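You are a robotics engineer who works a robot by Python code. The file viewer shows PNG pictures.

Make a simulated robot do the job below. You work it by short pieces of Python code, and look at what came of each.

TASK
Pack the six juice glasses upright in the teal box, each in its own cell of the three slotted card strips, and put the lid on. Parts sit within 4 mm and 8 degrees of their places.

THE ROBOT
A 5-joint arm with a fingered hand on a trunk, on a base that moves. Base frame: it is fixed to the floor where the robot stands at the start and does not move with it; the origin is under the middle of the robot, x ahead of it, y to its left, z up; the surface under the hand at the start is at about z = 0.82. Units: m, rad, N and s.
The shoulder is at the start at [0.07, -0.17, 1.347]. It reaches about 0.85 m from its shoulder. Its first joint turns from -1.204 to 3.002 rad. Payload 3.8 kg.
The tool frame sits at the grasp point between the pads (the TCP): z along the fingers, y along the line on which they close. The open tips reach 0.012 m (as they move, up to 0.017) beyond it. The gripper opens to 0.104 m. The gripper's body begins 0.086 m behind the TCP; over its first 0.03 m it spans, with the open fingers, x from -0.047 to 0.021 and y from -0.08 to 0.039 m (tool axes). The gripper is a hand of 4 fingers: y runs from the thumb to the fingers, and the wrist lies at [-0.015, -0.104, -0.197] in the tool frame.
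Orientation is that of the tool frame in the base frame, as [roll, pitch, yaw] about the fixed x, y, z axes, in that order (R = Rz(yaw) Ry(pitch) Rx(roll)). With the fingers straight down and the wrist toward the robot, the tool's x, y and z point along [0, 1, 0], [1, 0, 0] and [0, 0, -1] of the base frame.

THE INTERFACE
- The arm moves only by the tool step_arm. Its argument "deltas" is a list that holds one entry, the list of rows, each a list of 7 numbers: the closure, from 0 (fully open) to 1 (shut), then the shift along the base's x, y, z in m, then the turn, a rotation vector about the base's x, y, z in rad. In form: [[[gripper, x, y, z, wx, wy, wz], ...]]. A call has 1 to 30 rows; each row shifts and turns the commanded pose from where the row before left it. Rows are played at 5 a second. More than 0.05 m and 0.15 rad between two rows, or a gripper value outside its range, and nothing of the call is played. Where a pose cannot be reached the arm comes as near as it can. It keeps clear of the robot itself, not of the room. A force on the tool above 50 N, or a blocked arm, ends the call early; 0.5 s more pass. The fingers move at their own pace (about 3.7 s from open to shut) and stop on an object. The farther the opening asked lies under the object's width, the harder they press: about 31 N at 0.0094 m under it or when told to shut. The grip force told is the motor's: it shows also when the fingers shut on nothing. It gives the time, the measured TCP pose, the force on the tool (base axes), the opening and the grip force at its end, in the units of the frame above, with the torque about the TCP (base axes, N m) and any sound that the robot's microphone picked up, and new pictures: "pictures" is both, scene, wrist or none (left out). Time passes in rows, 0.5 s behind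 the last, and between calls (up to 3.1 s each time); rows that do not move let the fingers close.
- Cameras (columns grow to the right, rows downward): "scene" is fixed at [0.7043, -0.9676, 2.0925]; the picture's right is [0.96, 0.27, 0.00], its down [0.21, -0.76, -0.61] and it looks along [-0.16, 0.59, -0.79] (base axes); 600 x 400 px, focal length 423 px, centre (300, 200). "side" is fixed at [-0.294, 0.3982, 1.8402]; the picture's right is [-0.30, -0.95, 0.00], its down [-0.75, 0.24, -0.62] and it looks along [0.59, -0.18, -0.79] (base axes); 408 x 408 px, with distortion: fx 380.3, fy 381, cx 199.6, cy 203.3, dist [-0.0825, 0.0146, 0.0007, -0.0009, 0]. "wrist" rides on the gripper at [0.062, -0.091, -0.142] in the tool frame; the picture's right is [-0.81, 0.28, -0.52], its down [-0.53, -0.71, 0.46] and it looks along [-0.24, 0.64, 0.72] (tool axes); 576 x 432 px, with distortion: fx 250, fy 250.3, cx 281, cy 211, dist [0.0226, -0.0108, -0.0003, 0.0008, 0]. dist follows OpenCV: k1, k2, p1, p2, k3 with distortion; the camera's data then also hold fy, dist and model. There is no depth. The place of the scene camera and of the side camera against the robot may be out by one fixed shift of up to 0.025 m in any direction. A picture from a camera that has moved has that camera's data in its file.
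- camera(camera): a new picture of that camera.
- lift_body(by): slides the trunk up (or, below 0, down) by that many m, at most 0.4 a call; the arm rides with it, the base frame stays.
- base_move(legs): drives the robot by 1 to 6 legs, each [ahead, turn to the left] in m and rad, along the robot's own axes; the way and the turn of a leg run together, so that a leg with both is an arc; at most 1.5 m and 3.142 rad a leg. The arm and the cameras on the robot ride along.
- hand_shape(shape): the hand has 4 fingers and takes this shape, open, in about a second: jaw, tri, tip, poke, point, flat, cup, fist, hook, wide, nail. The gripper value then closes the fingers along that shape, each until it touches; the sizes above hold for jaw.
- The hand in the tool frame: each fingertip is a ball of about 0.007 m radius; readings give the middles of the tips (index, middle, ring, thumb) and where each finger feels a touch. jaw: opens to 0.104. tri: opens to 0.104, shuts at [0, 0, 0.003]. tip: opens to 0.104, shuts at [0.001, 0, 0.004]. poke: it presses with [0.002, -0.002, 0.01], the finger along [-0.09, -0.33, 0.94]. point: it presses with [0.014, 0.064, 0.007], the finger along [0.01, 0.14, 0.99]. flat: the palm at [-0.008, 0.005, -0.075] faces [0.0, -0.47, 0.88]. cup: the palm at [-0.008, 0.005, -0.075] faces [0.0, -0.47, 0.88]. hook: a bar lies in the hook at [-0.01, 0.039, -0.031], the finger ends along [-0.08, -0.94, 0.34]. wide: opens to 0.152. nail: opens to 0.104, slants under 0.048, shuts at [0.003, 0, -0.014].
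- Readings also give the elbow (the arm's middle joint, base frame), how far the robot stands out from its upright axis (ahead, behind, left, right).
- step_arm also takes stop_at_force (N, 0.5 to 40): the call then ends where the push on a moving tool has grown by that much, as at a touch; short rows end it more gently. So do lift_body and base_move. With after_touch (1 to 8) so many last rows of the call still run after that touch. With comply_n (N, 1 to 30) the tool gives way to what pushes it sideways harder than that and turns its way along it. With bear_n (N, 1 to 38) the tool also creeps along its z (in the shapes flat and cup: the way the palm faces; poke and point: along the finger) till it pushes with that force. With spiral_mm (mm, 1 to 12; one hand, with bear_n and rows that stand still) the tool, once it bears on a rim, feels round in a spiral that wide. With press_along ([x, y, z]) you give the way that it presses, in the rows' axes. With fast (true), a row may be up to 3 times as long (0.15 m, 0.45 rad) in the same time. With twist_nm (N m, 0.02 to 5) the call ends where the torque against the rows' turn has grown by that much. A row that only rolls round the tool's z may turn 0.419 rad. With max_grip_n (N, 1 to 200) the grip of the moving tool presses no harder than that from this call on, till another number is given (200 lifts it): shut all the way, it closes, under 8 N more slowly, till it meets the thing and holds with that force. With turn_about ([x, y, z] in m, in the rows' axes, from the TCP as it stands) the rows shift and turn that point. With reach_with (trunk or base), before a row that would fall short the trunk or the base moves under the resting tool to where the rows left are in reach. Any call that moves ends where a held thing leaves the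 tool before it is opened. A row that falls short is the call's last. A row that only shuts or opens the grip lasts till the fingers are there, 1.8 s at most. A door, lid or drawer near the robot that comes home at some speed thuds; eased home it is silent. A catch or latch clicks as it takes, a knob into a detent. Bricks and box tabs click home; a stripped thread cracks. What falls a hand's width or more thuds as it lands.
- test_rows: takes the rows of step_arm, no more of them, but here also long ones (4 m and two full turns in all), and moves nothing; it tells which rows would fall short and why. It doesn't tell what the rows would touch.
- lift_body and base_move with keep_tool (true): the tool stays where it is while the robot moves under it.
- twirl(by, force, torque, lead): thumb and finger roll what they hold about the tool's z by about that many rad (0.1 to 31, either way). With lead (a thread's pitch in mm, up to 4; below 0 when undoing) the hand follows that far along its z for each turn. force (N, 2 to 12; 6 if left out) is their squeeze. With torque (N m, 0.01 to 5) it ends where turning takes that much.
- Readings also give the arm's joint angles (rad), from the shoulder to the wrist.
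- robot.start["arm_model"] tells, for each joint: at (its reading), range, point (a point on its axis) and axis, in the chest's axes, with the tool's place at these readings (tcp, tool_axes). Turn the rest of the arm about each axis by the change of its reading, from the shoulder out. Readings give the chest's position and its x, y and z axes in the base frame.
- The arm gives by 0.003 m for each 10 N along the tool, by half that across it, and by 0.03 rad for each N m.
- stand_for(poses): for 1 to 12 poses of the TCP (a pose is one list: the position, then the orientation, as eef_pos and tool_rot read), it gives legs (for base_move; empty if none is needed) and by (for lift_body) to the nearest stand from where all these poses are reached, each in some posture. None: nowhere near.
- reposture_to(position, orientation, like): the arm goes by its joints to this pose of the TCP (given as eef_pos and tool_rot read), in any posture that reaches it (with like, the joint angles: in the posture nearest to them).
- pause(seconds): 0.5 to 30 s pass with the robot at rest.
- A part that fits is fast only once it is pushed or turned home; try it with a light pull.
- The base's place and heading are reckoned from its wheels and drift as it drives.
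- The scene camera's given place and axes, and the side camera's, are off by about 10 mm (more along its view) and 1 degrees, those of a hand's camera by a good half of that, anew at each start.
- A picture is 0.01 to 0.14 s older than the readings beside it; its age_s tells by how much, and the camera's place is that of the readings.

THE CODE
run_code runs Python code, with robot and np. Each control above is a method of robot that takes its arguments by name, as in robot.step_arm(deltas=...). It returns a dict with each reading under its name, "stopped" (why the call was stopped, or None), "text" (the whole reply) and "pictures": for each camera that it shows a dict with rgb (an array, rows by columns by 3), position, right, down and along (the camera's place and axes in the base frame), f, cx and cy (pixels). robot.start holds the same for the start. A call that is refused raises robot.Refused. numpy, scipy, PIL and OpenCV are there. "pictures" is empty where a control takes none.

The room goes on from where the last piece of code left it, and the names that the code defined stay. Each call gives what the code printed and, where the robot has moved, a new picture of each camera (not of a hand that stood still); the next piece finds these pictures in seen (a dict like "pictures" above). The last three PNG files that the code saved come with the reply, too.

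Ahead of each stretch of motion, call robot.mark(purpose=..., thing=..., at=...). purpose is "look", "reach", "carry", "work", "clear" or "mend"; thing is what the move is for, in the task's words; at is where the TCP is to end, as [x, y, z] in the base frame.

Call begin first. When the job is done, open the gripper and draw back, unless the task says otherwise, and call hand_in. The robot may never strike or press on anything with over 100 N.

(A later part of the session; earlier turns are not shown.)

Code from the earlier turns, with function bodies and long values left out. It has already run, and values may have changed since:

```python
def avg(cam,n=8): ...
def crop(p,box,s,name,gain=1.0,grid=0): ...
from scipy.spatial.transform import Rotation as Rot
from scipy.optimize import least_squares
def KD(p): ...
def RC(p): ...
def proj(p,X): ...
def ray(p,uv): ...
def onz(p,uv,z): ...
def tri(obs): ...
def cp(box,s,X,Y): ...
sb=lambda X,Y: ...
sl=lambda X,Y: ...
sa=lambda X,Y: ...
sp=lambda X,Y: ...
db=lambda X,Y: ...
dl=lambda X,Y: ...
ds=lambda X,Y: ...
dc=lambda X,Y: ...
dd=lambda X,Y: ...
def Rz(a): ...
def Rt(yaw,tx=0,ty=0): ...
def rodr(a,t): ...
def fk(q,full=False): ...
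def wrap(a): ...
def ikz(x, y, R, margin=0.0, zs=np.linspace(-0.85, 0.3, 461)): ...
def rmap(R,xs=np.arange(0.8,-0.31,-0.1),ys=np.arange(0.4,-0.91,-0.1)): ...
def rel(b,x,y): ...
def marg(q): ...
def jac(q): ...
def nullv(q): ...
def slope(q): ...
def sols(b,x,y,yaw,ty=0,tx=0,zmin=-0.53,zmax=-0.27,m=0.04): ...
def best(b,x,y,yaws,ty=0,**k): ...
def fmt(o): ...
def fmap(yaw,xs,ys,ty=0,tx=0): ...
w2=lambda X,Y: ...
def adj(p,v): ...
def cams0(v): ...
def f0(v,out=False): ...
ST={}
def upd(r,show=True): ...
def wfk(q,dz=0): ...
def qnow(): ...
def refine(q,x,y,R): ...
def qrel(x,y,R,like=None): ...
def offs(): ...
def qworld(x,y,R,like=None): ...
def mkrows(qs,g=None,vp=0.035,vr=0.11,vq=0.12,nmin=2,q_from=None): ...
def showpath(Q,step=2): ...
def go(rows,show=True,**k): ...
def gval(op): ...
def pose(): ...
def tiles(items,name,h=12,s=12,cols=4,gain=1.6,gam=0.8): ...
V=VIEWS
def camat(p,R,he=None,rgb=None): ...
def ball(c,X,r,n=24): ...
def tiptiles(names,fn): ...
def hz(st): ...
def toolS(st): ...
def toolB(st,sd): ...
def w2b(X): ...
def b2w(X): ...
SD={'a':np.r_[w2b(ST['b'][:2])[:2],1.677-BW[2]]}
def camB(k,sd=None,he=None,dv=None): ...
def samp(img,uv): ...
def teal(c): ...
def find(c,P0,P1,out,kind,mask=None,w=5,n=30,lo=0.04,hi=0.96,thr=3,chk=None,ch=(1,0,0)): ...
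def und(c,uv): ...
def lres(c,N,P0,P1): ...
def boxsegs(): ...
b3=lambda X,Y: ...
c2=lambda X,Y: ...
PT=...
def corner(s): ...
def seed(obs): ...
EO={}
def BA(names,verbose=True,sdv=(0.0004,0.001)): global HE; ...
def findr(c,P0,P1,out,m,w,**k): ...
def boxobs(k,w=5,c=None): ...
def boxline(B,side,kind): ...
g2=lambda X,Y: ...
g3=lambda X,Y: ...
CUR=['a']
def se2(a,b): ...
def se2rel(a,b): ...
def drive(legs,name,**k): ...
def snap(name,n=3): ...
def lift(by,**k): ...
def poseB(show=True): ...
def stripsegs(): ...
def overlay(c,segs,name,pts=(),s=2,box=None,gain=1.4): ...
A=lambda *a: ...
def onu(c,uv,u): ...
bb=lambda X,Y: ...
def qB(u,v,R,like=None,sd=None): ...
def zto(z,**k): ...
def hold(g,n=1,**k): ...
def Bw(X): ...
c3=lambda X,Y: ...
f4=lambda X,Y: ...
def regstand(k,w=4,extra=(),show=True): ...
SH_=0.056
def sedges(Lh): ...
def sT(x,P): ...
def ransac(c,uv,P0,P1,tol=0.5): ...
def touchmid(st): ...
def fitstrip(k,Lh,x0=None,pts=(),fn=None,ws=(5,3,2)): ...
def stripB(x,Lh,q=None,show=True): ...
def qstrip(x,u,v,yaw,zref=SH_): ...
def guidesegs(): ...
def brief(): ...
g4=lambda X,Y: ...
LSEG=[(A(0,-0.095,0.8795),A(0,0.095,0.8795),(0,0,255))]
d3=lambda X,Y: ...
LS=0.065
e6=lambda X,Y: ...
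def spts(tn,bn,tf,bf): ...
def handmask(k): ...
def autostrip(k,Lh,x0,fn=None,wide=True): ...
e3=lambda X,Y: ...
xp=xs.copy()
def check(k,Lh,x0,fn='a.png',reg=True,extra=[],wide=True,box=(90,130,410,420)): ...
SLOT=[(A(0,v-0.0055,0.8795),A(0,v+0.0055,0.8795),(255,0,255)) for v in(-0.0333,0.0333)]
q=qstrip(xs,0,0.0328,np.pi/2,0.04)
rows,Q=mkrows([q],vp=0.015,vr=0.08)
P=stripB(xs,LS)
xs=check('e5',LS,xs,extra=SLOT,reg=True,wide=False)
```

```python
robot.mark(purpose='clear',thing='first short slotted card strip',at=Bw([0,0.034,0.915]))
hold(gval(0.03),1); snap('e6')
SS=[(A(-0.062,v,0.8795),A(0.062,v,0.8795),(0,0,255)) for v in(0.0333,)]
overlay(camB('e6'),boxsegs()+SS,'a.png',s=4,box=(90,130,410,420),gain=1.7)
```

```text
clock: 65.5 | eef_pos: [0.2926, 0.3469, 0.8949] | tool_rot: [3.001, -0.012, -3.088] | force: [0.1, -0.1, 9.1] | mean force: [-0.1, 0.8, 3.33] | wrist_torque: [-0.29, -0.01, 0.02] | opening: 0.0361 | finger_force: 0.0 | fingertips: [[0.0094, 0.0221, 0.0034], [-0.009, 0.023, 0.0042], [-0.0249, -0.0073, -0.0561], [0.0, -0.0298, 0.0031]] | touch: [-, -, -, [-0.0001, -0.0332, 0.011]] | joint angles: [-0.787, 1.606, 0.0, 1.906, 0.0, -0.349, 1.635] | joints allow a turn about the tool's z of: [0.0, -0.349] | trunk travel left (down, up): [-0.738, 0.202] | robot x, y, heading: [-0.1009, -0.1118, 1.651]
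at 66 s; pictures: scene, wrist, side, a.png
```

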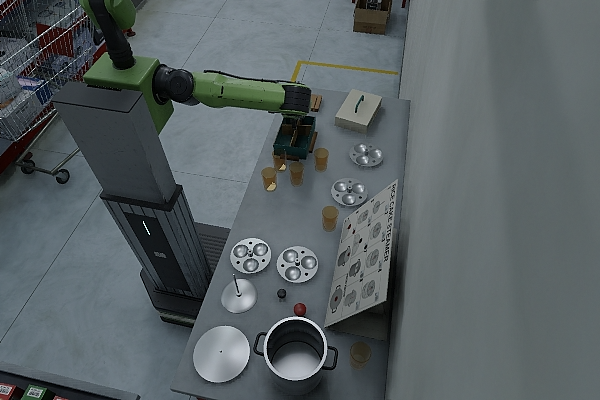

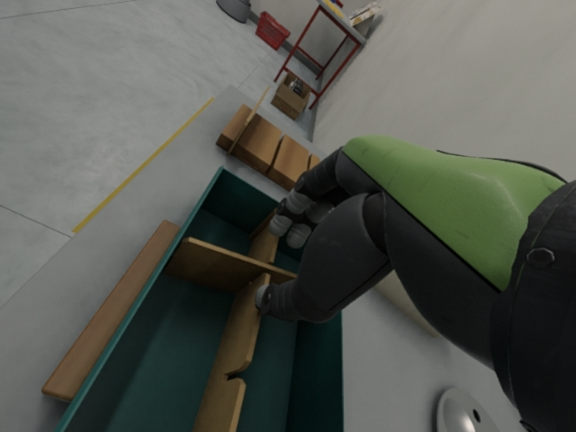

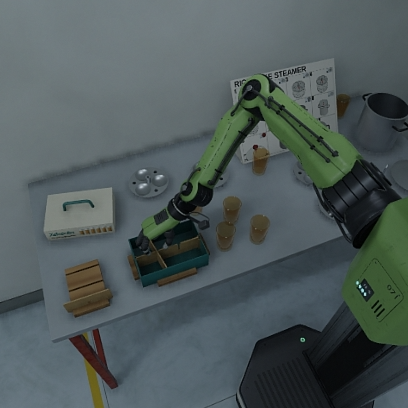

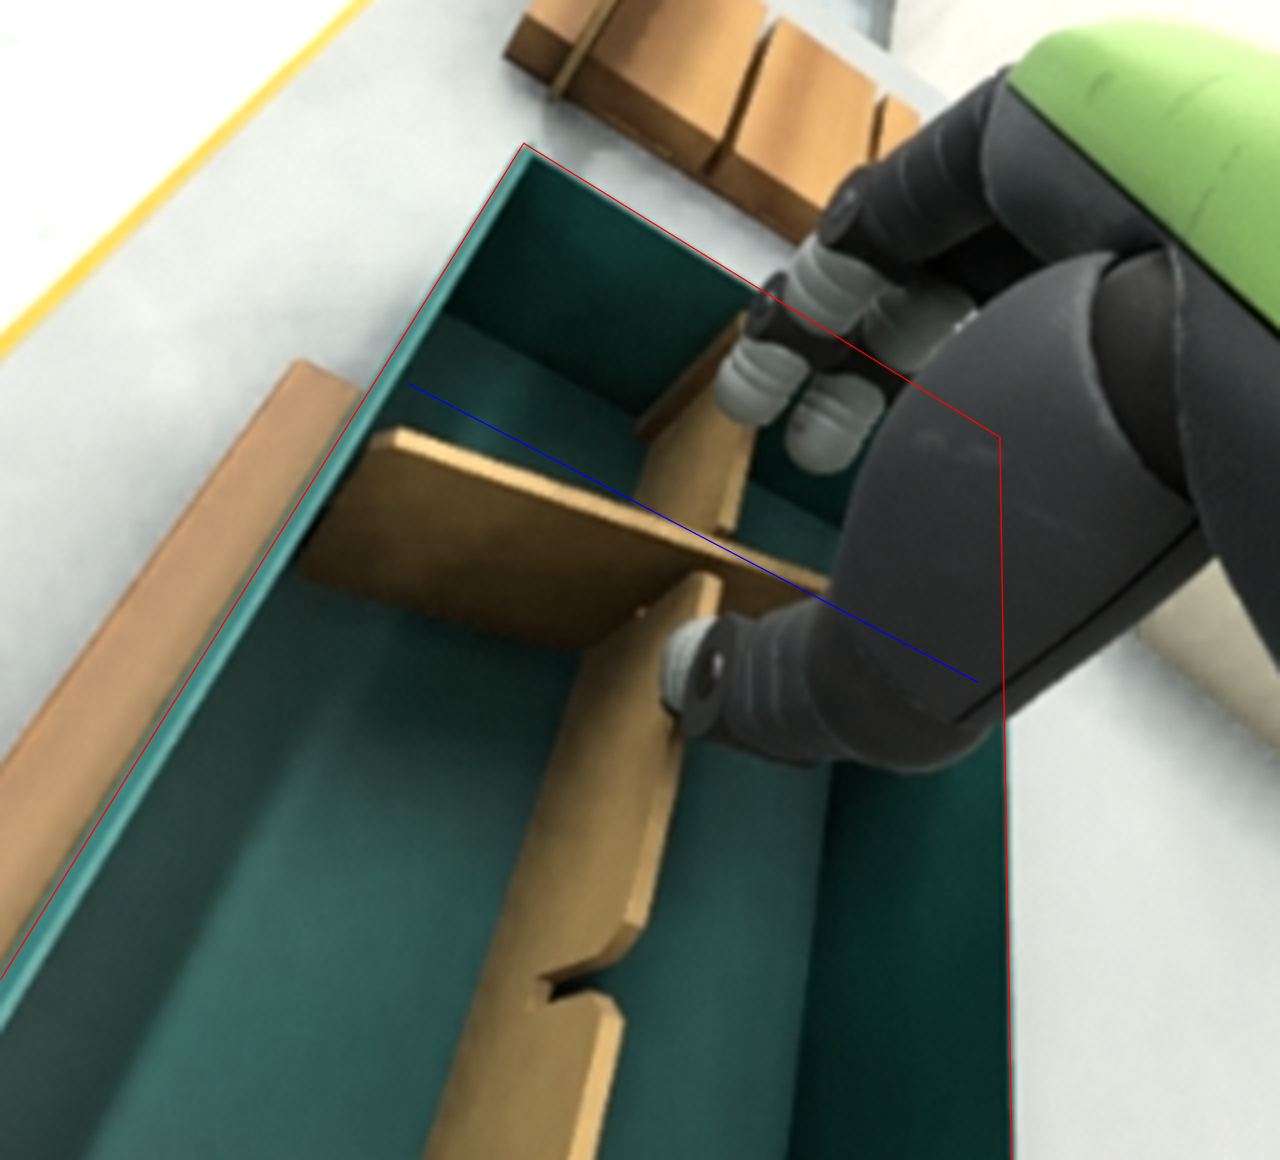

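```python
lift(0.022); snap('e7'); regstand('e7')
overlay(camB('e7'),boxsegs()+SS,'a.png',s=4,box=(90,130,410,420),gain=1.7)
robot.mark(purpose='reach',thing='second short slotted card strip',at=Bw([-0.073,0.223,0.868]))
q=qrel(0.405,-0.36,Rt(np.pi/2)); rows,Q=mkrows([q],gval(0.03),vr=0.13); showpath(Q)
assert min(wfk(qq)[0][2] for qq in Q)>0.905
go(rows,False); brief(); poseB(); snap('e8'); regstand('e8')
overlay(camB('e8'),boxsegs()+SS,'b.png',s=3,box=(0,130,400,432),gain=1.7)
drive([[0.223-poseB(False)[0][1],0.0]],'f'); poseB(); snap('f1')
STR={'S2':(-0.0705,0.256,0.063)}
overlay(camB('f1'),boxsegs()+stripsegs(),'c.png',s=3,box=(0,70,400,432),gain=1.7)
```

```text
clock: 66.6 | eef_pos: [0.2941, 0.3464, 0.9133] | tool_rot: [2.999, -0.012, -3.088] | force: [-0.2, -0.1, 0.5] | wrist_torque: [0.04, -0.01, -0.02] | opening: 0.0301 | finger_force: 0.0 | fingertips: [[0.0094, 0.0221, 0.0034], [-0.009, 0.023, 0.0042], [-0.0249, -0.0073, -0.0561], [0.0002, -0.0238, 0.0034]] | joint angles: [-0.784, 1.592, 0.0, 1.908, 0.0, -0.351, 1.62] | trunk travel left (down, up): [-0.76, 0.18] | robot x, y, heading: [-0.1009, -0.1118, 1.651]
stand e [-0.4332 -0.385   1.5604] [((1, 0), 'sil', 10, np.float64(0.67)), ((-1, 0), 'ridge', 26, np.float64(-0.28)), ((0, 1), 'sil', 13, np.float64(-0.0))]
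[0.294 0.347 0.914] tilt 8.1 yaw 93.1 m 0.37
[0.289 0.348 0.916] tilt 6.9 yaw 101.5 m 0.35
[0.28  0.348 0.92 ] tilt 5.7 yaw 115.4 m 0.32
[0.27  0.346 0.925] tilt 5.1 yaw 129.3 m 0.29
[0.26  0.343 0.932] tilt 4.7 yaw 143.0 m 0.26
[0.249 0.337 0.94 ] tilt 4.0 yaw 156.7 m 0.22
[0.238 0.331 0.95 ] tilt 2.6 yaw 170.3 m 0.19
[0.228 0.324 0.961] tilt 0.5 yaw -177.8 m 0.16
[0.226 0.323 0.963] tilt 0.0 yaw -175.2 m 0.16
t 70.0 op 0.029 F 0.1 force [0.2, 0.5, 1.1] tips [0.0094, 0.0221, 0.0034] [-0.009, 0.023, 0.0042] [0.0008, -0.0235, 0.0027] None
B: TCP [-0.0694  0.0157  0.9648] yaw 179.69 tilt x,y [-0.26 -0.02] offs [0.0019 0.0002 0.0002] [-0.0011 -0.0001 -0.0005]
stand e [-0.433  -0.3835  1.5635] [((-1, 0), 'ridge', 22, np.float64(-0.01)), ((0, 1), 'sil', 18, np.float64(-0.31)), ((0, -1), 'ridge', 20, np.float64(0.17))]
clock: 72.0 | eef_pos: [0.2086, 0.5313, 0.9628] | tool_rot: [3.137, -0.003, -1.487] | force: [-0.3, -0.5, 0.1] | wrist_torque: [0.0, -0.02, 0.02] | opening: 0.029 | finger_force: 0.1 | fingertips: [[0.0094, 0.0221, 0.0034], [-0.009, 0.023, 0.0042], [-0.0249, -0.0073, -0.0561], [0.0008, -0.0235, 0.0027]] | joint angles: [-0.993, 2.196, 0.0, 1.587, 0.0, 0.826, 0.822] | trunk travel left (down, up): [-0.759, 0.181] | robot x, y, heading: [-0.1194, 0.0921, 1.659]
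odo [0.2047 0.0021 0.008 ] stand [-0.4336 -0.1788  1.5715]
B: TCP [-0.0742  0.226   0.9637] yaw -179.79 tilt x,y [-0.22  0.02] offs [ 0.0017  0.0009 -0.0017] [-0.0015  0.0004 -0.0038]
at 72 s; pictures: scene, wrist, side, a.png, b.png, c.png
```

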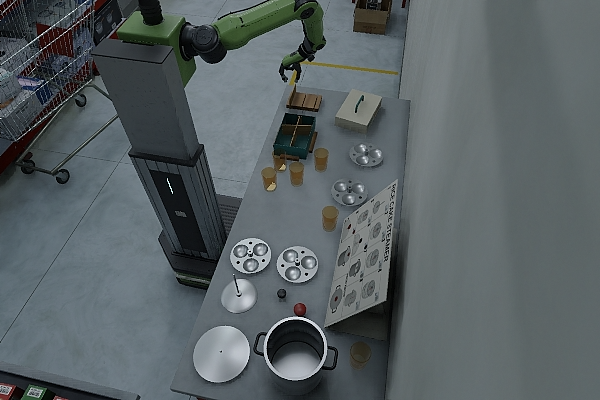

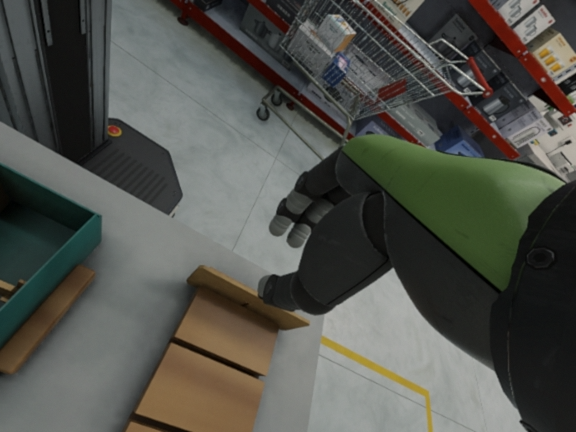

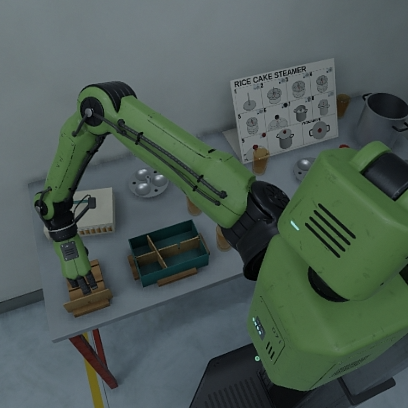

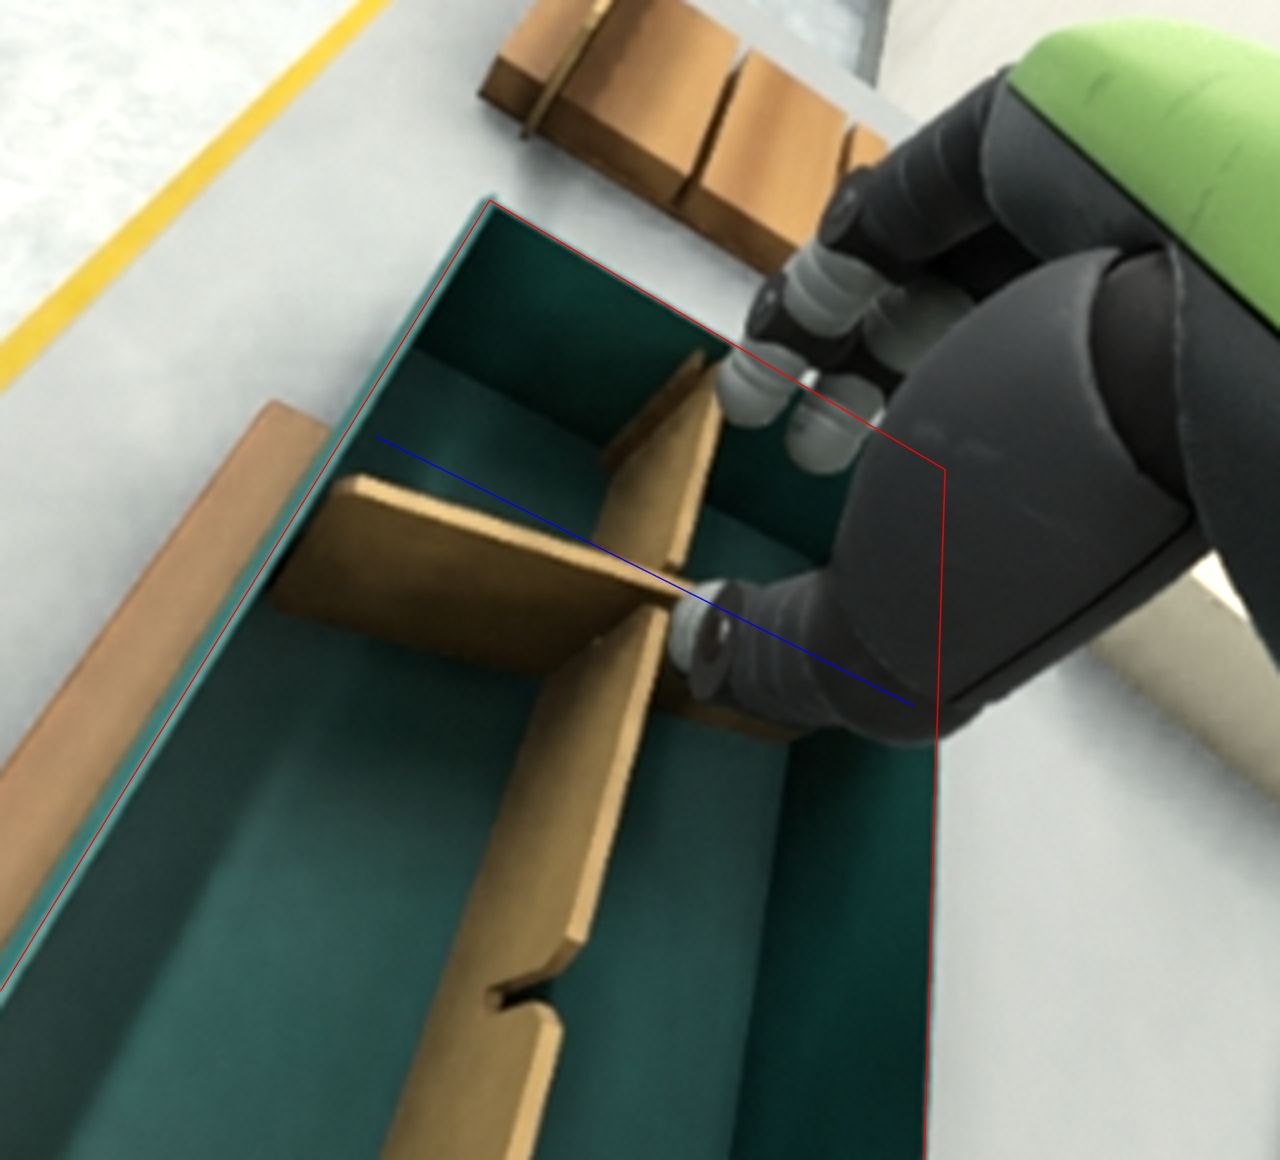

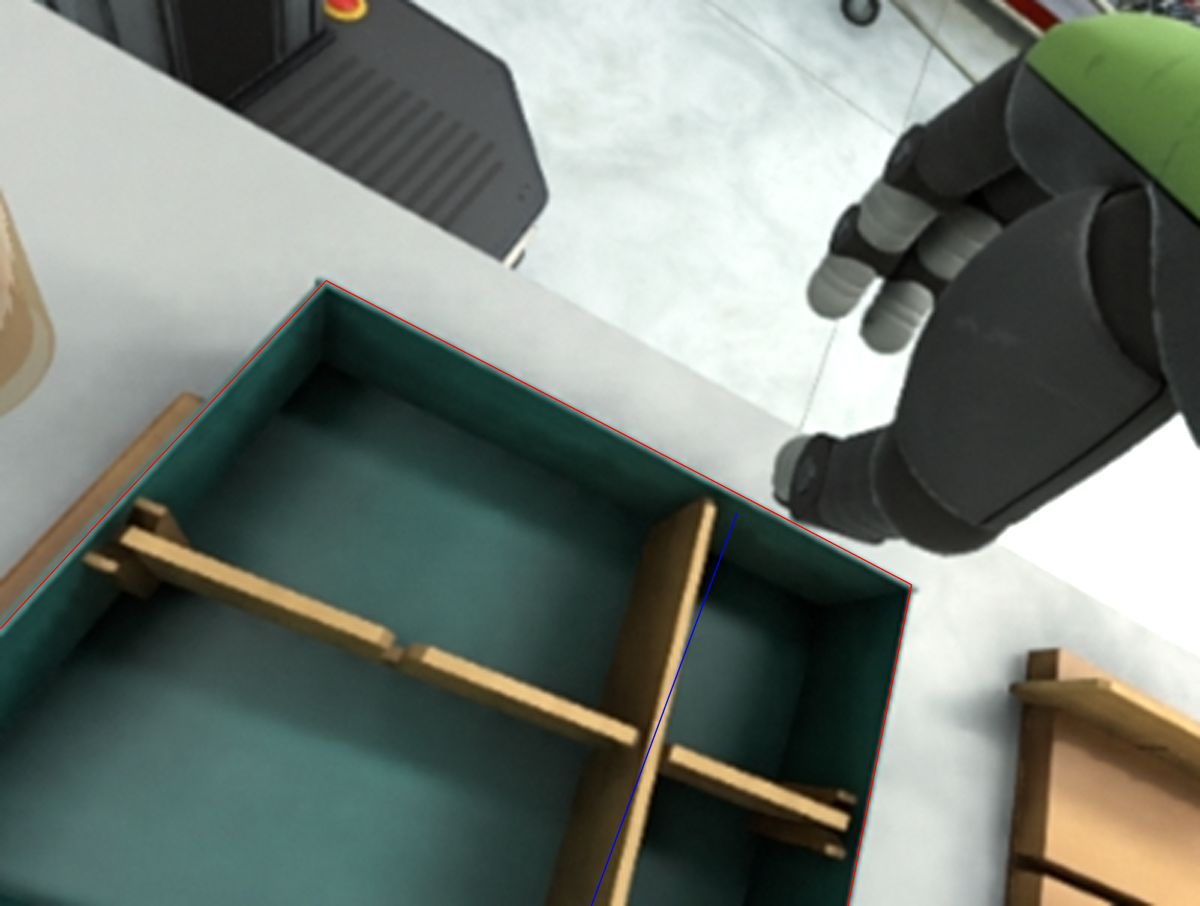

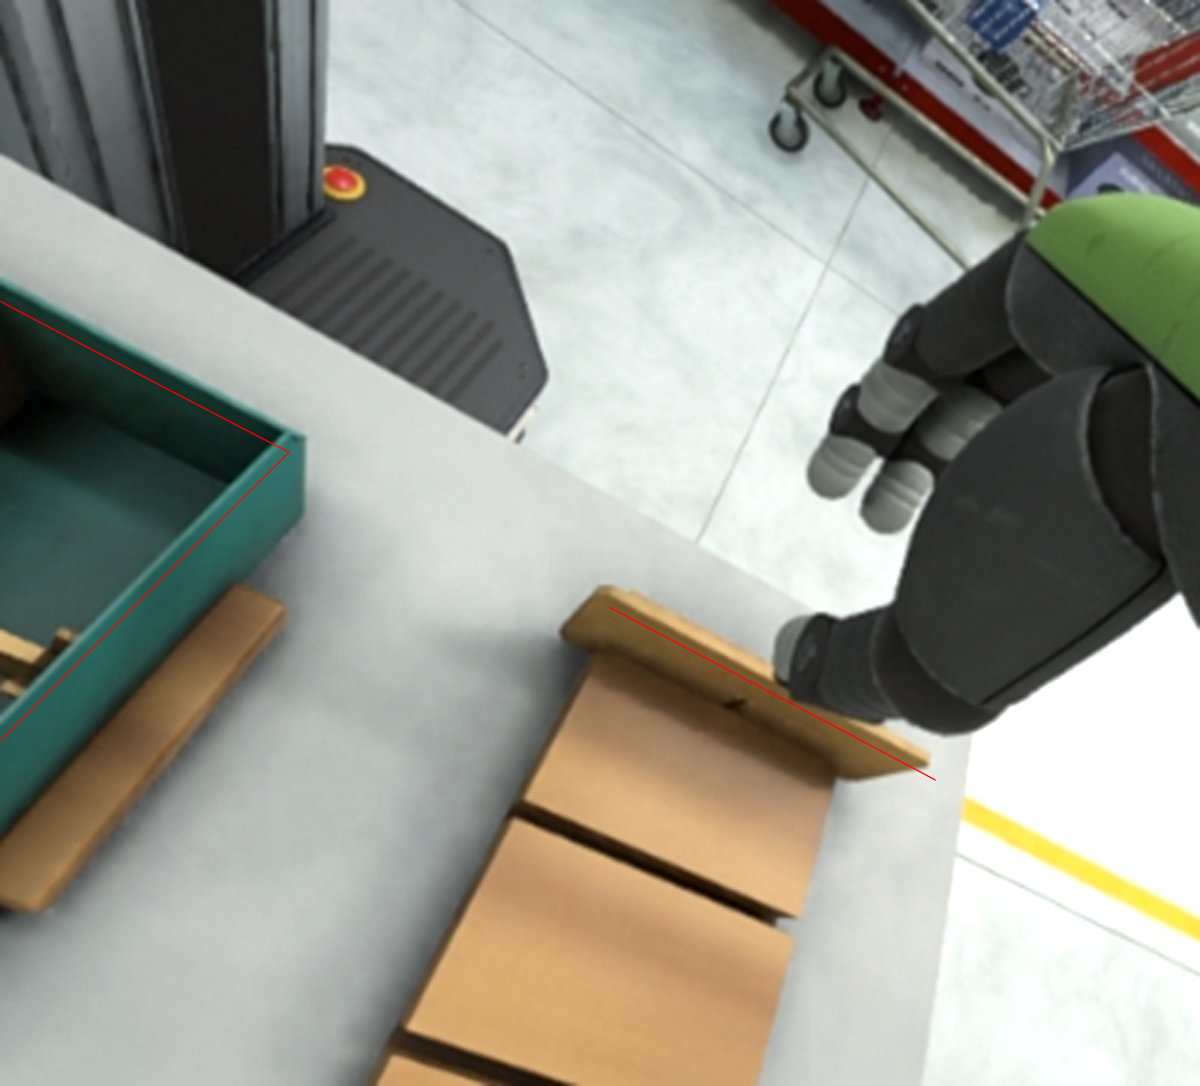

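```python
for k in('c10','e1','e4','e5','e7','e8'): EO[k]=boxobs(k,4)
PT['wh1']['e1']=e3(698,102); PT['S2n']['e2']=cp((90,130),4,620,152); PT['S2f']['e2']=cp((90,130),4,741,19)
BAN=['a1','a2','a3','b1','b2','b3','c1','c4','c10','e1','e2','e4','e5','e7','e8']
BA(BAN,False,sdv=(0.0005,0.002))
LM={n:tri([(camB(v),uv) for v,uv in o.items()])[0] for n,o in PT.items()}
f3=lambda X,Y:cp((0,70),3,X,Y)
ex=[(LM['S2n'],f3(608,591)),(LM['wh1'],f3(789,130)),(corner((-1,1)),f3(291,438))]
SD['f']=least_squares(lambda x:np.concatenate([proj(camB('f1',x),X)[0]-uv for X,uv in ex]),SD['f'],x_scale=0.01).x
regstand('f1',4,ex); poseB()
print(onz(camB('f1'),f3(608,591),0.8795),onz(camB('f1'),f3(927,760),0.8795))
c=camB('e8'); a=onz(c,cp((0,130),3,711,505),0.8795); b=onz(c,cp((0,130),3,621,903),0.8795); print(a,b,np.degrees(np.arctan2(*(b-a)[1::-1])))
```

```text
HE [-0.0005  0.0003  0.0015  0.0001 -0.0089  0.0049] +- [0.0007 0.0008 0.0009 0.0018 0.0015 0.004  0.0002 0.0003 0.0009 0.001 ]
{'a': np.float64(0.06621135333466976), 'b': np.float64(0.09965566867715421), 'zr': np.float64(0.8817605542818047), 't': np.float64(0.0025), 'zt': 0.82} {'a': array([-0.4338, -0.3713,  1.5761]), 'b': array([-0.4338, -0.1624,  1.5647]), 'c': array([-0.4358, -0.4243,  1.5594]), 'e': array([-0.4357, -0.3825,  1.5568])} cost 59.84305258991183
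stand f [-0.4324 -0.1724  1.5595] [((-1, 0), 'ridge', 10, np.float64(-0.09)), ((0, 1), 'ridge', 17, np.float64(0.06))]
B: TCP [-0.0682  0.2281  0.9637] yaw 179.52 tilt x,y [-0.22  0.02] offs [ 0.0017  0.0009 -0.0017] [-0.0015  0.0004 -0.0038]
[-0.0688  0.1932  0.8795] [-0.0687  0.3169  0.8795]
[-0.0605  0.0244  0.8795] [0.0308 0.0399 0.8795] 9.631054772523052
at 72 s; pictures: none, as the robot has not moved
```

```python
q=qB(-0.0725,0.2235,Rt(np.pi)); rows,Q=mkrows([q]); go(rows,False); poseB(); zto(0.868); poseB(); snap('f2')
overlay(camB('f2'),[(A(-0.069,0.193,0.8795),A(-0.069,0.317,0.8795))],'a.png',s=4,box=(130,130,410,350),gain=1.7)
assert not ST['stopped'] and abs(ST['force'][2])<3
hold(1.0,2,max_grip_n=14); snap('f3')
robot.mark(purpose='carry',thing='second short slotted card strip',at=Bw([-0.032,-0.033,0.867]))
lift(0.024,stop_at_force=6); snap('f4')
overlay(camB('f3'),[],'b.png',s=5,box=(200,190,410,350),gain=1.7)
overlay(camB('f4'),[],'c.png',s=5,box=(200,190,410,350),gain=1.7)
```

```text
B: TCP [-0.0714  0.2225  0.9564] yaw 179.92 tilt x,y [-0.07 -0.11] offs [ 0.0003 -0.0001 -0.0001] [-0.0012  0.0011 -0.0008]
clock: 74.4 | eef_pos: [0.2031, 0.5246, 0.8691] | tool_rot: [-3.139, 0.001, -1.478] | force: [0.0, 0.1, -0.5] | wrist_torque: [0.03, -0.01, -0.01] | opening: 0.029 | finger_force: 0.0 | fingertips: [[0.0094, 0.0221, 0.0034], [-0.009, 0.023, 0.0042], [-0.0249, -0.0073, -0.0561], [0.0008, -0.0235, 0.0027]] | joint angles: [-1.005, 2.196, 0.0, 1.609, 0.0, 0.794, 0.806] | trunk travel left (down, up): [-0.671, 0.269] | robot x, y, heading: [-0.1194, 0.0921, 1.657]
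B: TCP [-0.0718  0.2233  0.8684] yaw 180.00 tilt x,y [ 0.17 -0.18] offs [0.0003 0.0002 0.0006] [-0.0023  0.0003 -0.0031]
clock: 76.5 | eef_pos: [0.2031, 0.5243, 0.8687] | tool_rot: [-3.141, 0.001, -1.478] | force: [0.4, 0.2, -0.6] | mean force: [-0.12, -0.03, 0.08] | wrist_torque: [0.03, 0.0, 0.03] | opening: 0.0 | finger_force: 13.7 | fingertips: [[0.0075, 0.0052, 0.0043], [-0.0096, 0.0046, 0.0034], [-0.0247, -0.0069, -0.0615], [-0.0003, -0.008, 0.0021]] | touch: [[0.0079, 0.0004, 0.0029], [-0.0086, 0.0001, 0.0041], -, [0.0001, -0.0031, 0.0021]] | joint angles: [-1.005, 2.194, 0.0, 1.609, 0.0, 0.794, 0.806] | joints allow a turn about the tool's z of: [0.0, -0.175] | trunk travel left (down, up): [-0.671, 0.269] | robot x, y, heading: [-0.1194, 0.0921, 1.657]
clock: 78.5 | eef_pos: [0.2026, 0.5232, 0.893] | tool_rot: [3.14, -0.001, -1.474] | force: [-0.5, 1.0, -0.6] | wrist_torque: [-0.01, -0.01, 0.02] | opening: 0.0 | finger_force: 14.0 | fingertips: [[0.0075, 0.0052, 0.0043], [-0.0096, 0.0046, 0.0034], [-0.0247, -0.0041, -0.0656], [-0.0003, -0.008, 0.0021]] | touch: [[0.0085, 0.0017, 0.003], [-0.0086, 0.0002, 0.0024], -, [0.0005, -0.003, 0.0031]] | joint angles: [-1.004, 2.194, 0.0, 1.609, 0.0, 0.799, 0.808] | trunk travel left (down, up): [-0.695, 0.245] | robot x, y, heading: [-0.1194, 0.0921, 1.657]
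at 79 s; pictures: scene, wrist, side, a.png, b.png, c.png
```

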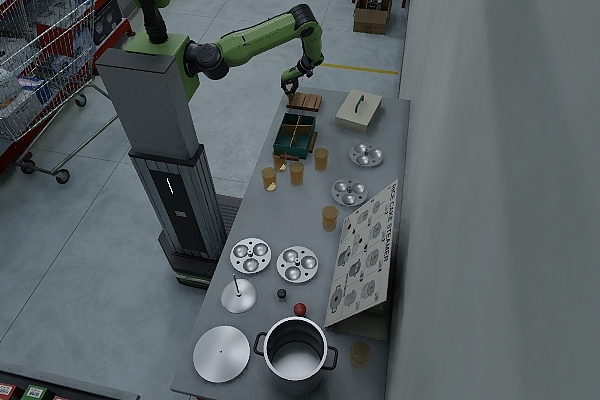

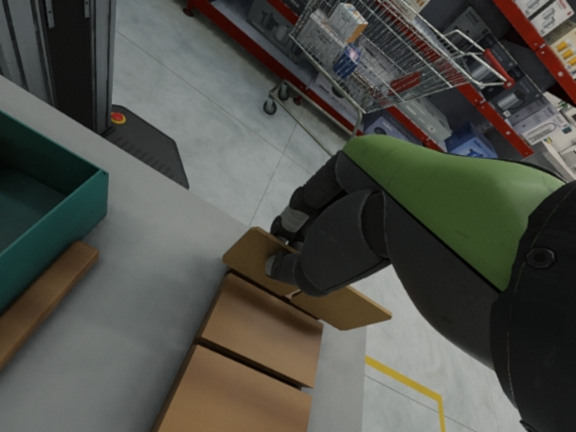

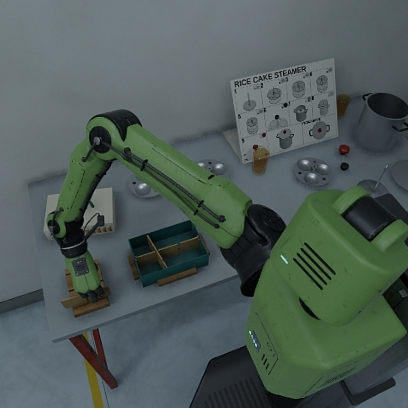

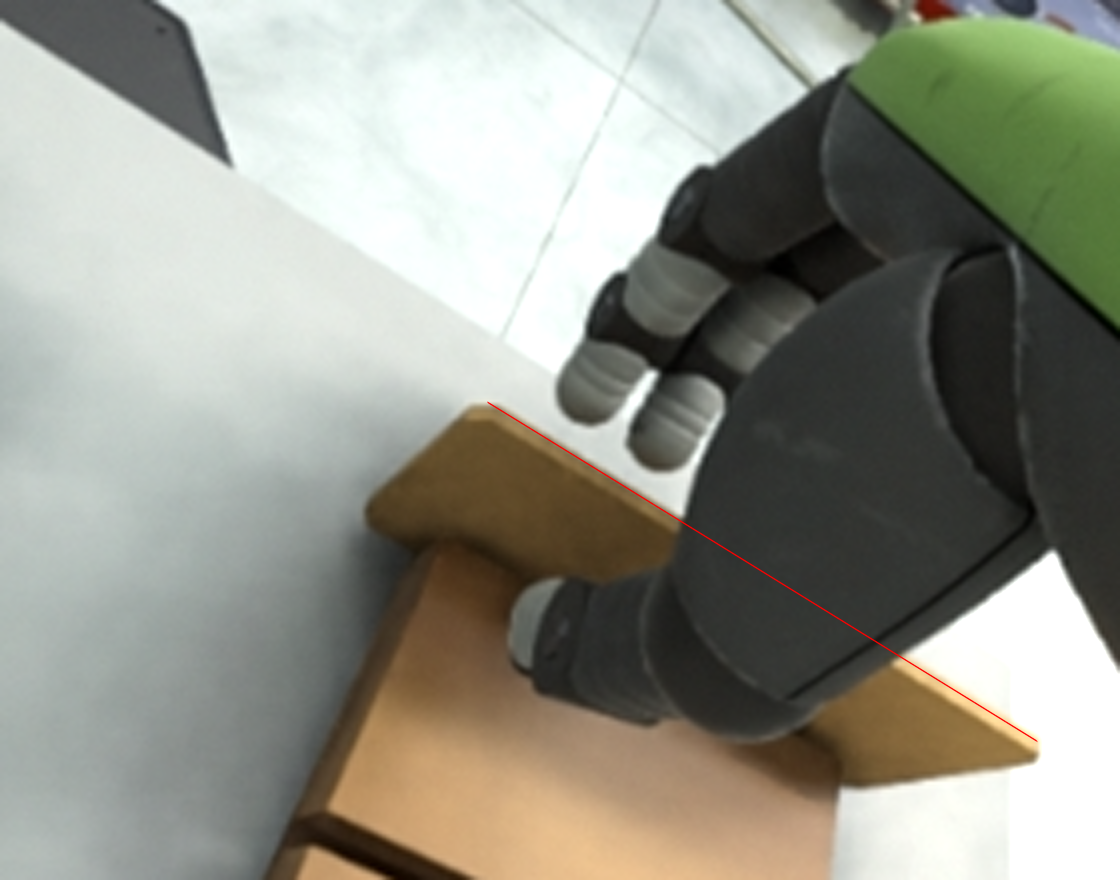

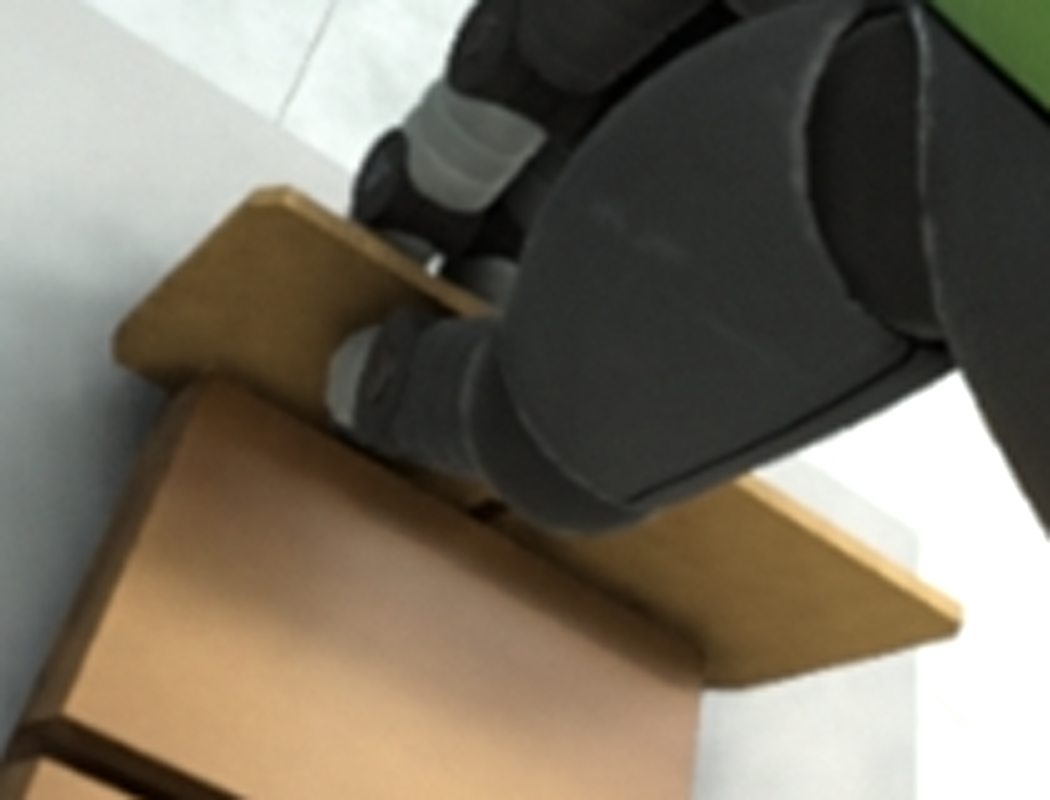

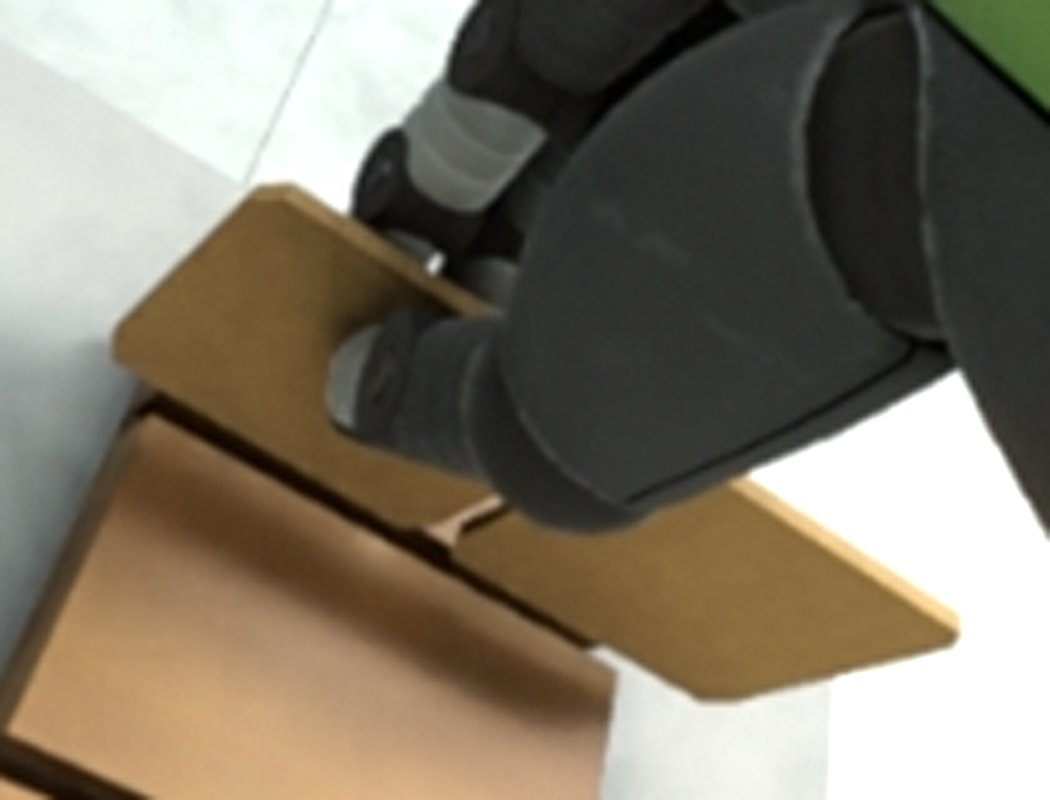

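```python
PRI=[-0.032,-0.011]
def fitstrip(k,Lh,x0=None,pts=(),fn=None,ws=(5,3,2)):
    c=camat(np.zeros(3),np.eye(3),rgb=V[k]['rgb']); V[k].pop('occ',None); m=handmask(k)
    x=np.array(x0); tm=touchmid(V[k]['st'])
    pri=lambda x:np.r_[Rot.from_rotvec(x[3:]).apply([0,1,0])@(tm-x[:3])/0.001,(x[0]-PRI[0])/0.01,(x[2]-PRI[1])/0.008,x[4]/0.15]
    for w in ws:
        o=[]
        for P0,P1,out in sedges(Lh):
            uv=find(c,sT(x,P0),sT(x,P1),out,-1,m,w,n=14,thr=1.5,ch=(1,0,-1))
            if len(uv)>3:
                uv,N=ransac(c,uv,sT(x,P0),sT(x,P1))
                if len(uv)>3: o.append((P0,P1,uv,N))
        r=least_squares(lambda x:np.r_[np.concatenate([lres(c,N,sT(x,P0),sT(x,P1))/0.3/np.sqrt(max(len(N)/3,1)) for P0,P1,uv,N in o]),pri(x)],x,x_scale=0.01,loss='soft_l1'); x=r.x
    sg=np.sqrt(np.diag(np.linalg.pinv(r.jac.T@r.jac)))
    print(k,'top mid mm',(x[:3]*1000).round(1),'roll,pitch,yaw deg',np.degrees(x[3:]).round(1),'sig',(sg[:3]*1000).round(1),np.degrees(sg[3:]).round(1),[(len(N),float(lres(c,N,sT(x,P0),sT(x,P1)).mean().round(2))) for P0,P1,uv,N in o])
    if fn: overlay(c,[(sT(x,P0),sT(x,P1)) for P0,P1,_ in sedges(Lh)],fn,np.vstack([a[2] for a in o]),s=4,box=(130,160,430,360),gain=1.6)
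    V[k]['strip']=x; V[k]['occ']=[proj(c,sT(x,A([Lh,0.002,0],[-Lh,0.002,0],[-Lh,-0.002,SH_],[Lh,-0.002,SH_]))).astype(int).tolist()]
    return x
xs=autostrip('f4',LS,A(-0.032,-0.002,-0.011,0,0,0))
lift(0.10); drive([[-0.279,0.0]],'g'); snap('g1',2); xs=autostrip('g1',LS,xs,'b.png'); pts=regstand('g1',9); poseB()
overlay(camB('g1'),boxsegs()+LSEG+SS,'a.png',pts,s=2,gain=1.7)
```

```text
f4 top mid mm [-33.7  -0.7 -11.6] roll,pitch,yaw deg [4.3 0.1 0.7] sig [0.2 0.5 0.7] [0.3 0.5 0.2] [(12, -0.0), (14, -0.02), (14, -0.04), (13, 0.0), (14, -0.0)]
clock: 80.3 | eef_pos: [0.2042, 0.5236, 0.992] | tool_rot: [3.14, -0.001, -1.474] | force: [0.4, 0.3, -0.6] | wrist_torque: [-0.02, -0.01, -0.01] | opening: 0.0 | finger_force: 13.9 | fingertips: [[0.0075, 0.0052, 0.0043], [-0.0096, 0.0046, 0.0034], [-0.0247, -0.0041, -0.0656], [-0.0003, -0.008, 0.0021]] | touch: [[0.0076, 0.0012, 0.0023], [-0.0094, 0.0004, 0.003], -, [-0.0002, -0.0028, 0.0026]] | joint angles: [-1.007, 2.194, 0.0, 1.609, 0.0, 0.798, 0.806] | trunk travel left (down, up): [-0.795, 0.145] | robot x, y, heading: [-0.1194, 0.0921, 1.657]
clock: 82.4 | eef_pos: [0.2271, 0.2472, 0.9915] | tool_rot: [-3.142, -0.002, -1.472] | force: [-0.9, 0.7, -0.5] | wrist_torque: [-0.03, -0.01, 0.03] | opening: 0.0 | finger_force: 14.6 | fingertips: [[0.0075, 0.0052, 0.0043], [-0.0096, 0.0046, 0.0034], [-0.0247, -0.0041, -0.0656], [-0.0003, -0.008, 0.0021]] | touch: [[0.0079, 0.0019, 0.0033], [-0.0093, -0.0005, 0.0028], -, [0.0004, -0.0026, 0.0033]] | joint angles: [-1.005, 2.194, 0.0, 1.607, 0.0, 0.798, 0.806] | trunk travel left (down, up): [-0.795, 0.145] | robot x, y, heading: [-0.0942, -0.1849, 1.652]
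odo [-0.2781 -0.0013 -0.005 ] stand [-0.4343 -0.4505  1.5545]
g1 top mid mm [-34.   -0.3 -11.4] roll,pitch,yaw deg [4.3 0.3 1. ] sig [0.2 0.5 0.7] [0.3 0.5 0.2] [(12, -0.01), (14, 0.01), (14, 0.02), (14, -0.02), (14, 0.02)]
stand g [-0.4371 -0.4527  1.5592] [((-1, 0), 'ridge', 30, np.float64(-0.01)), ((0, 1), 'sil', 13, np.float64(-0.33)), ((0, -1), 'ridge', 25, np.float64(0.17))]
B: TCP [-0.076  -0.0575  0.9926] yaw 179.93 tilt x,y [ 0.03 -0.11] offs [ 0.0013  0.0001 -0.0003] [-0.0023  0.0004  0.002 ]
at 82 s; pictures: scene, wrist, side, b.png, a.png
```

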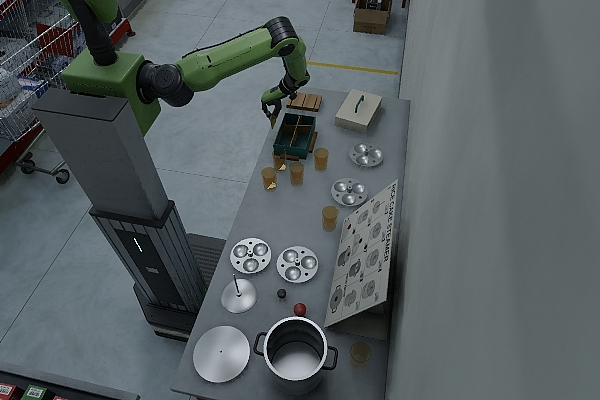

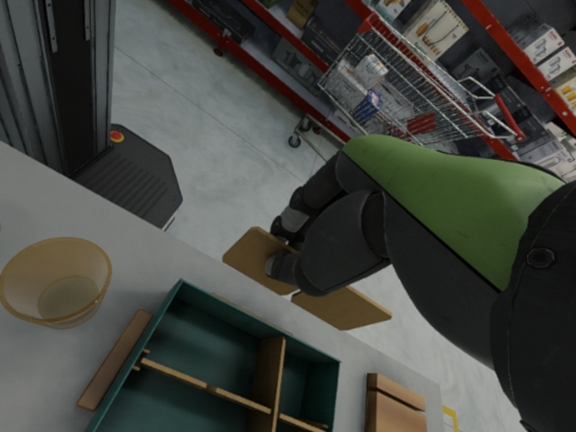

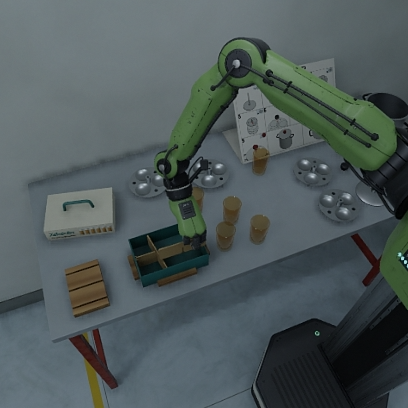

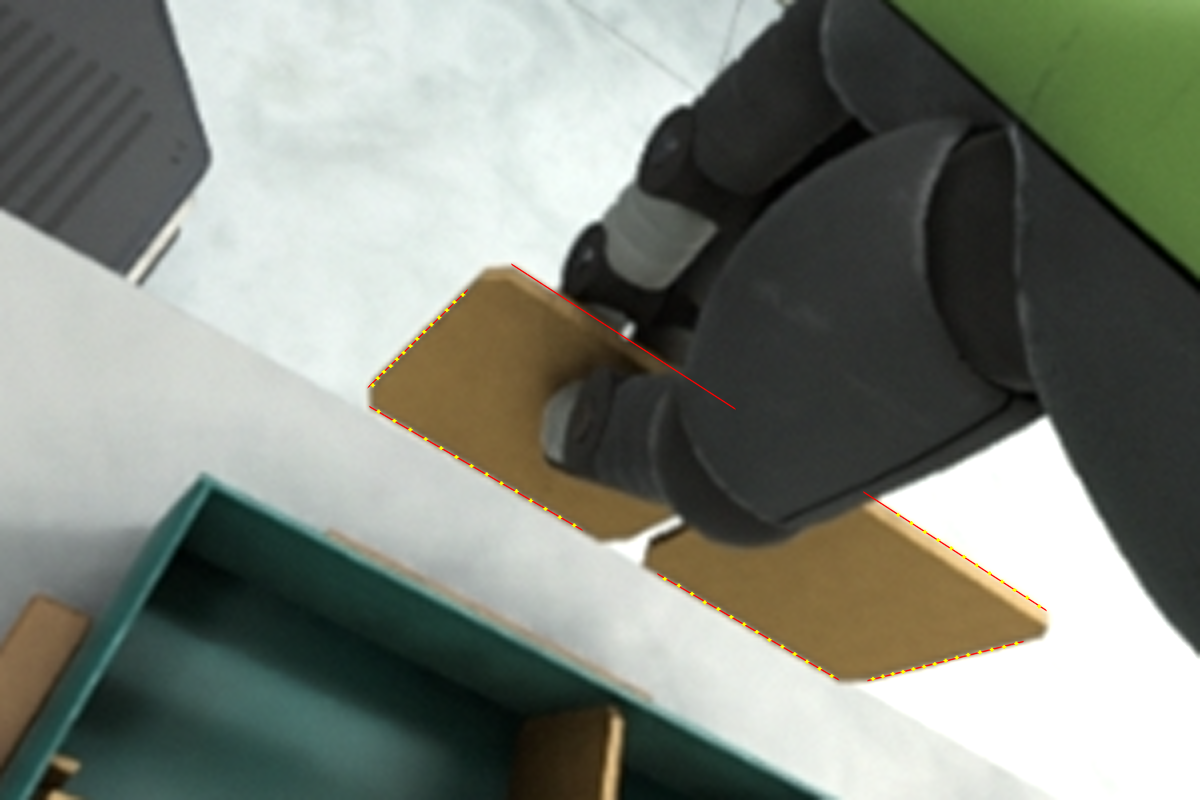

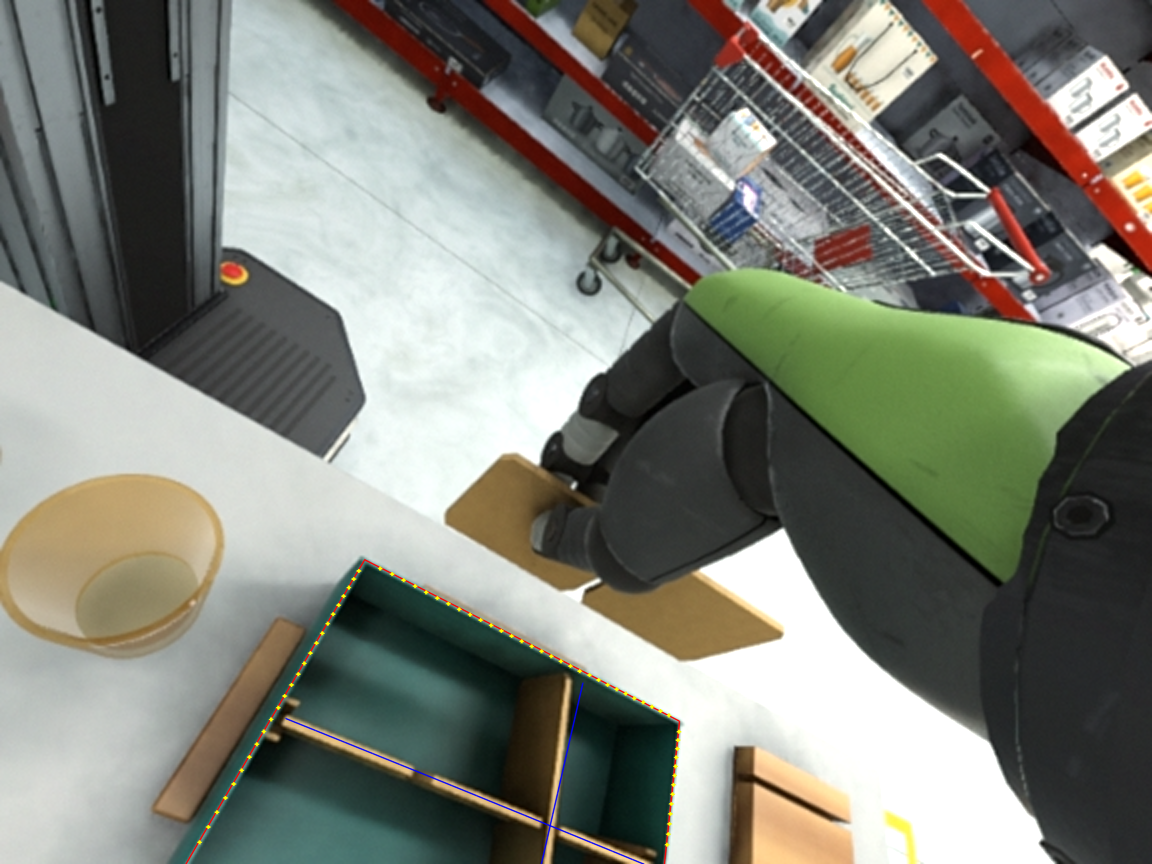

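```python
q=qstrip(xs,0,-0.0335,np.pi/2,0.04); rows,Q=mkrows([q],vr=0.13); zm=min(stripB(xs,LS,qq,False)[:3,2].min() for qq in Q); print(len(rows),marg(q),zm)
assert zm>0.89
go(rows,False); brief(); poseB()
xs=check('g2',LS,xs,extra=SLOT,wide=False,box=(120,140,430,432))
```

```text
14 0.3048222435244827 0.913069151224242
t 85.6 op 0.0 F 14.3 force [0.4, 0.3, -0.5] tips [0.0093, 0.0046, 0.0044] [-0.0096, 0.0046, 0.0034] [0.0002, -0.0085, 0.0032] None
B: TCP [-0.0336 -0.0324  0.9616] yaw 90.71 tilt x,y [-4.4  -0.29] offs [0.0002 0.0002 0.    ] [-0.0006  0.0007  0.    ]
g2 top mid mm [-32.2  -1.  -12.9] roll,pitch,yaw deg [4.8 0.2 0.3] sig [0.2 0.5 0.8] [0.3 0.6 0.3] [(12, -0.02), (10, 0.05), (14, 0.08), (11, 0.0), (14, -0.0)]
stand g [-0.4353 -0.4554  1.5618] [((1, 0), 'sil', 12, np.float64(-0.12)), ((-1, 0), 'ridge', 30, np.float64(0.07)), ((0, 1), 'sil', 11, np.float64(0.02)), ((0, -1), 'ridge', 30, np.float64(-0.0))]
bottom +x,mid,-x / top mid (mm): [-65.7 -36.6 918.5] [ -0.7 -35.9 918.5] [ 64.3 -35.3 918.6] [ -0.7 -35.6 974.5]
at 86 s; pictures: scene, wrist, side, a.png
```

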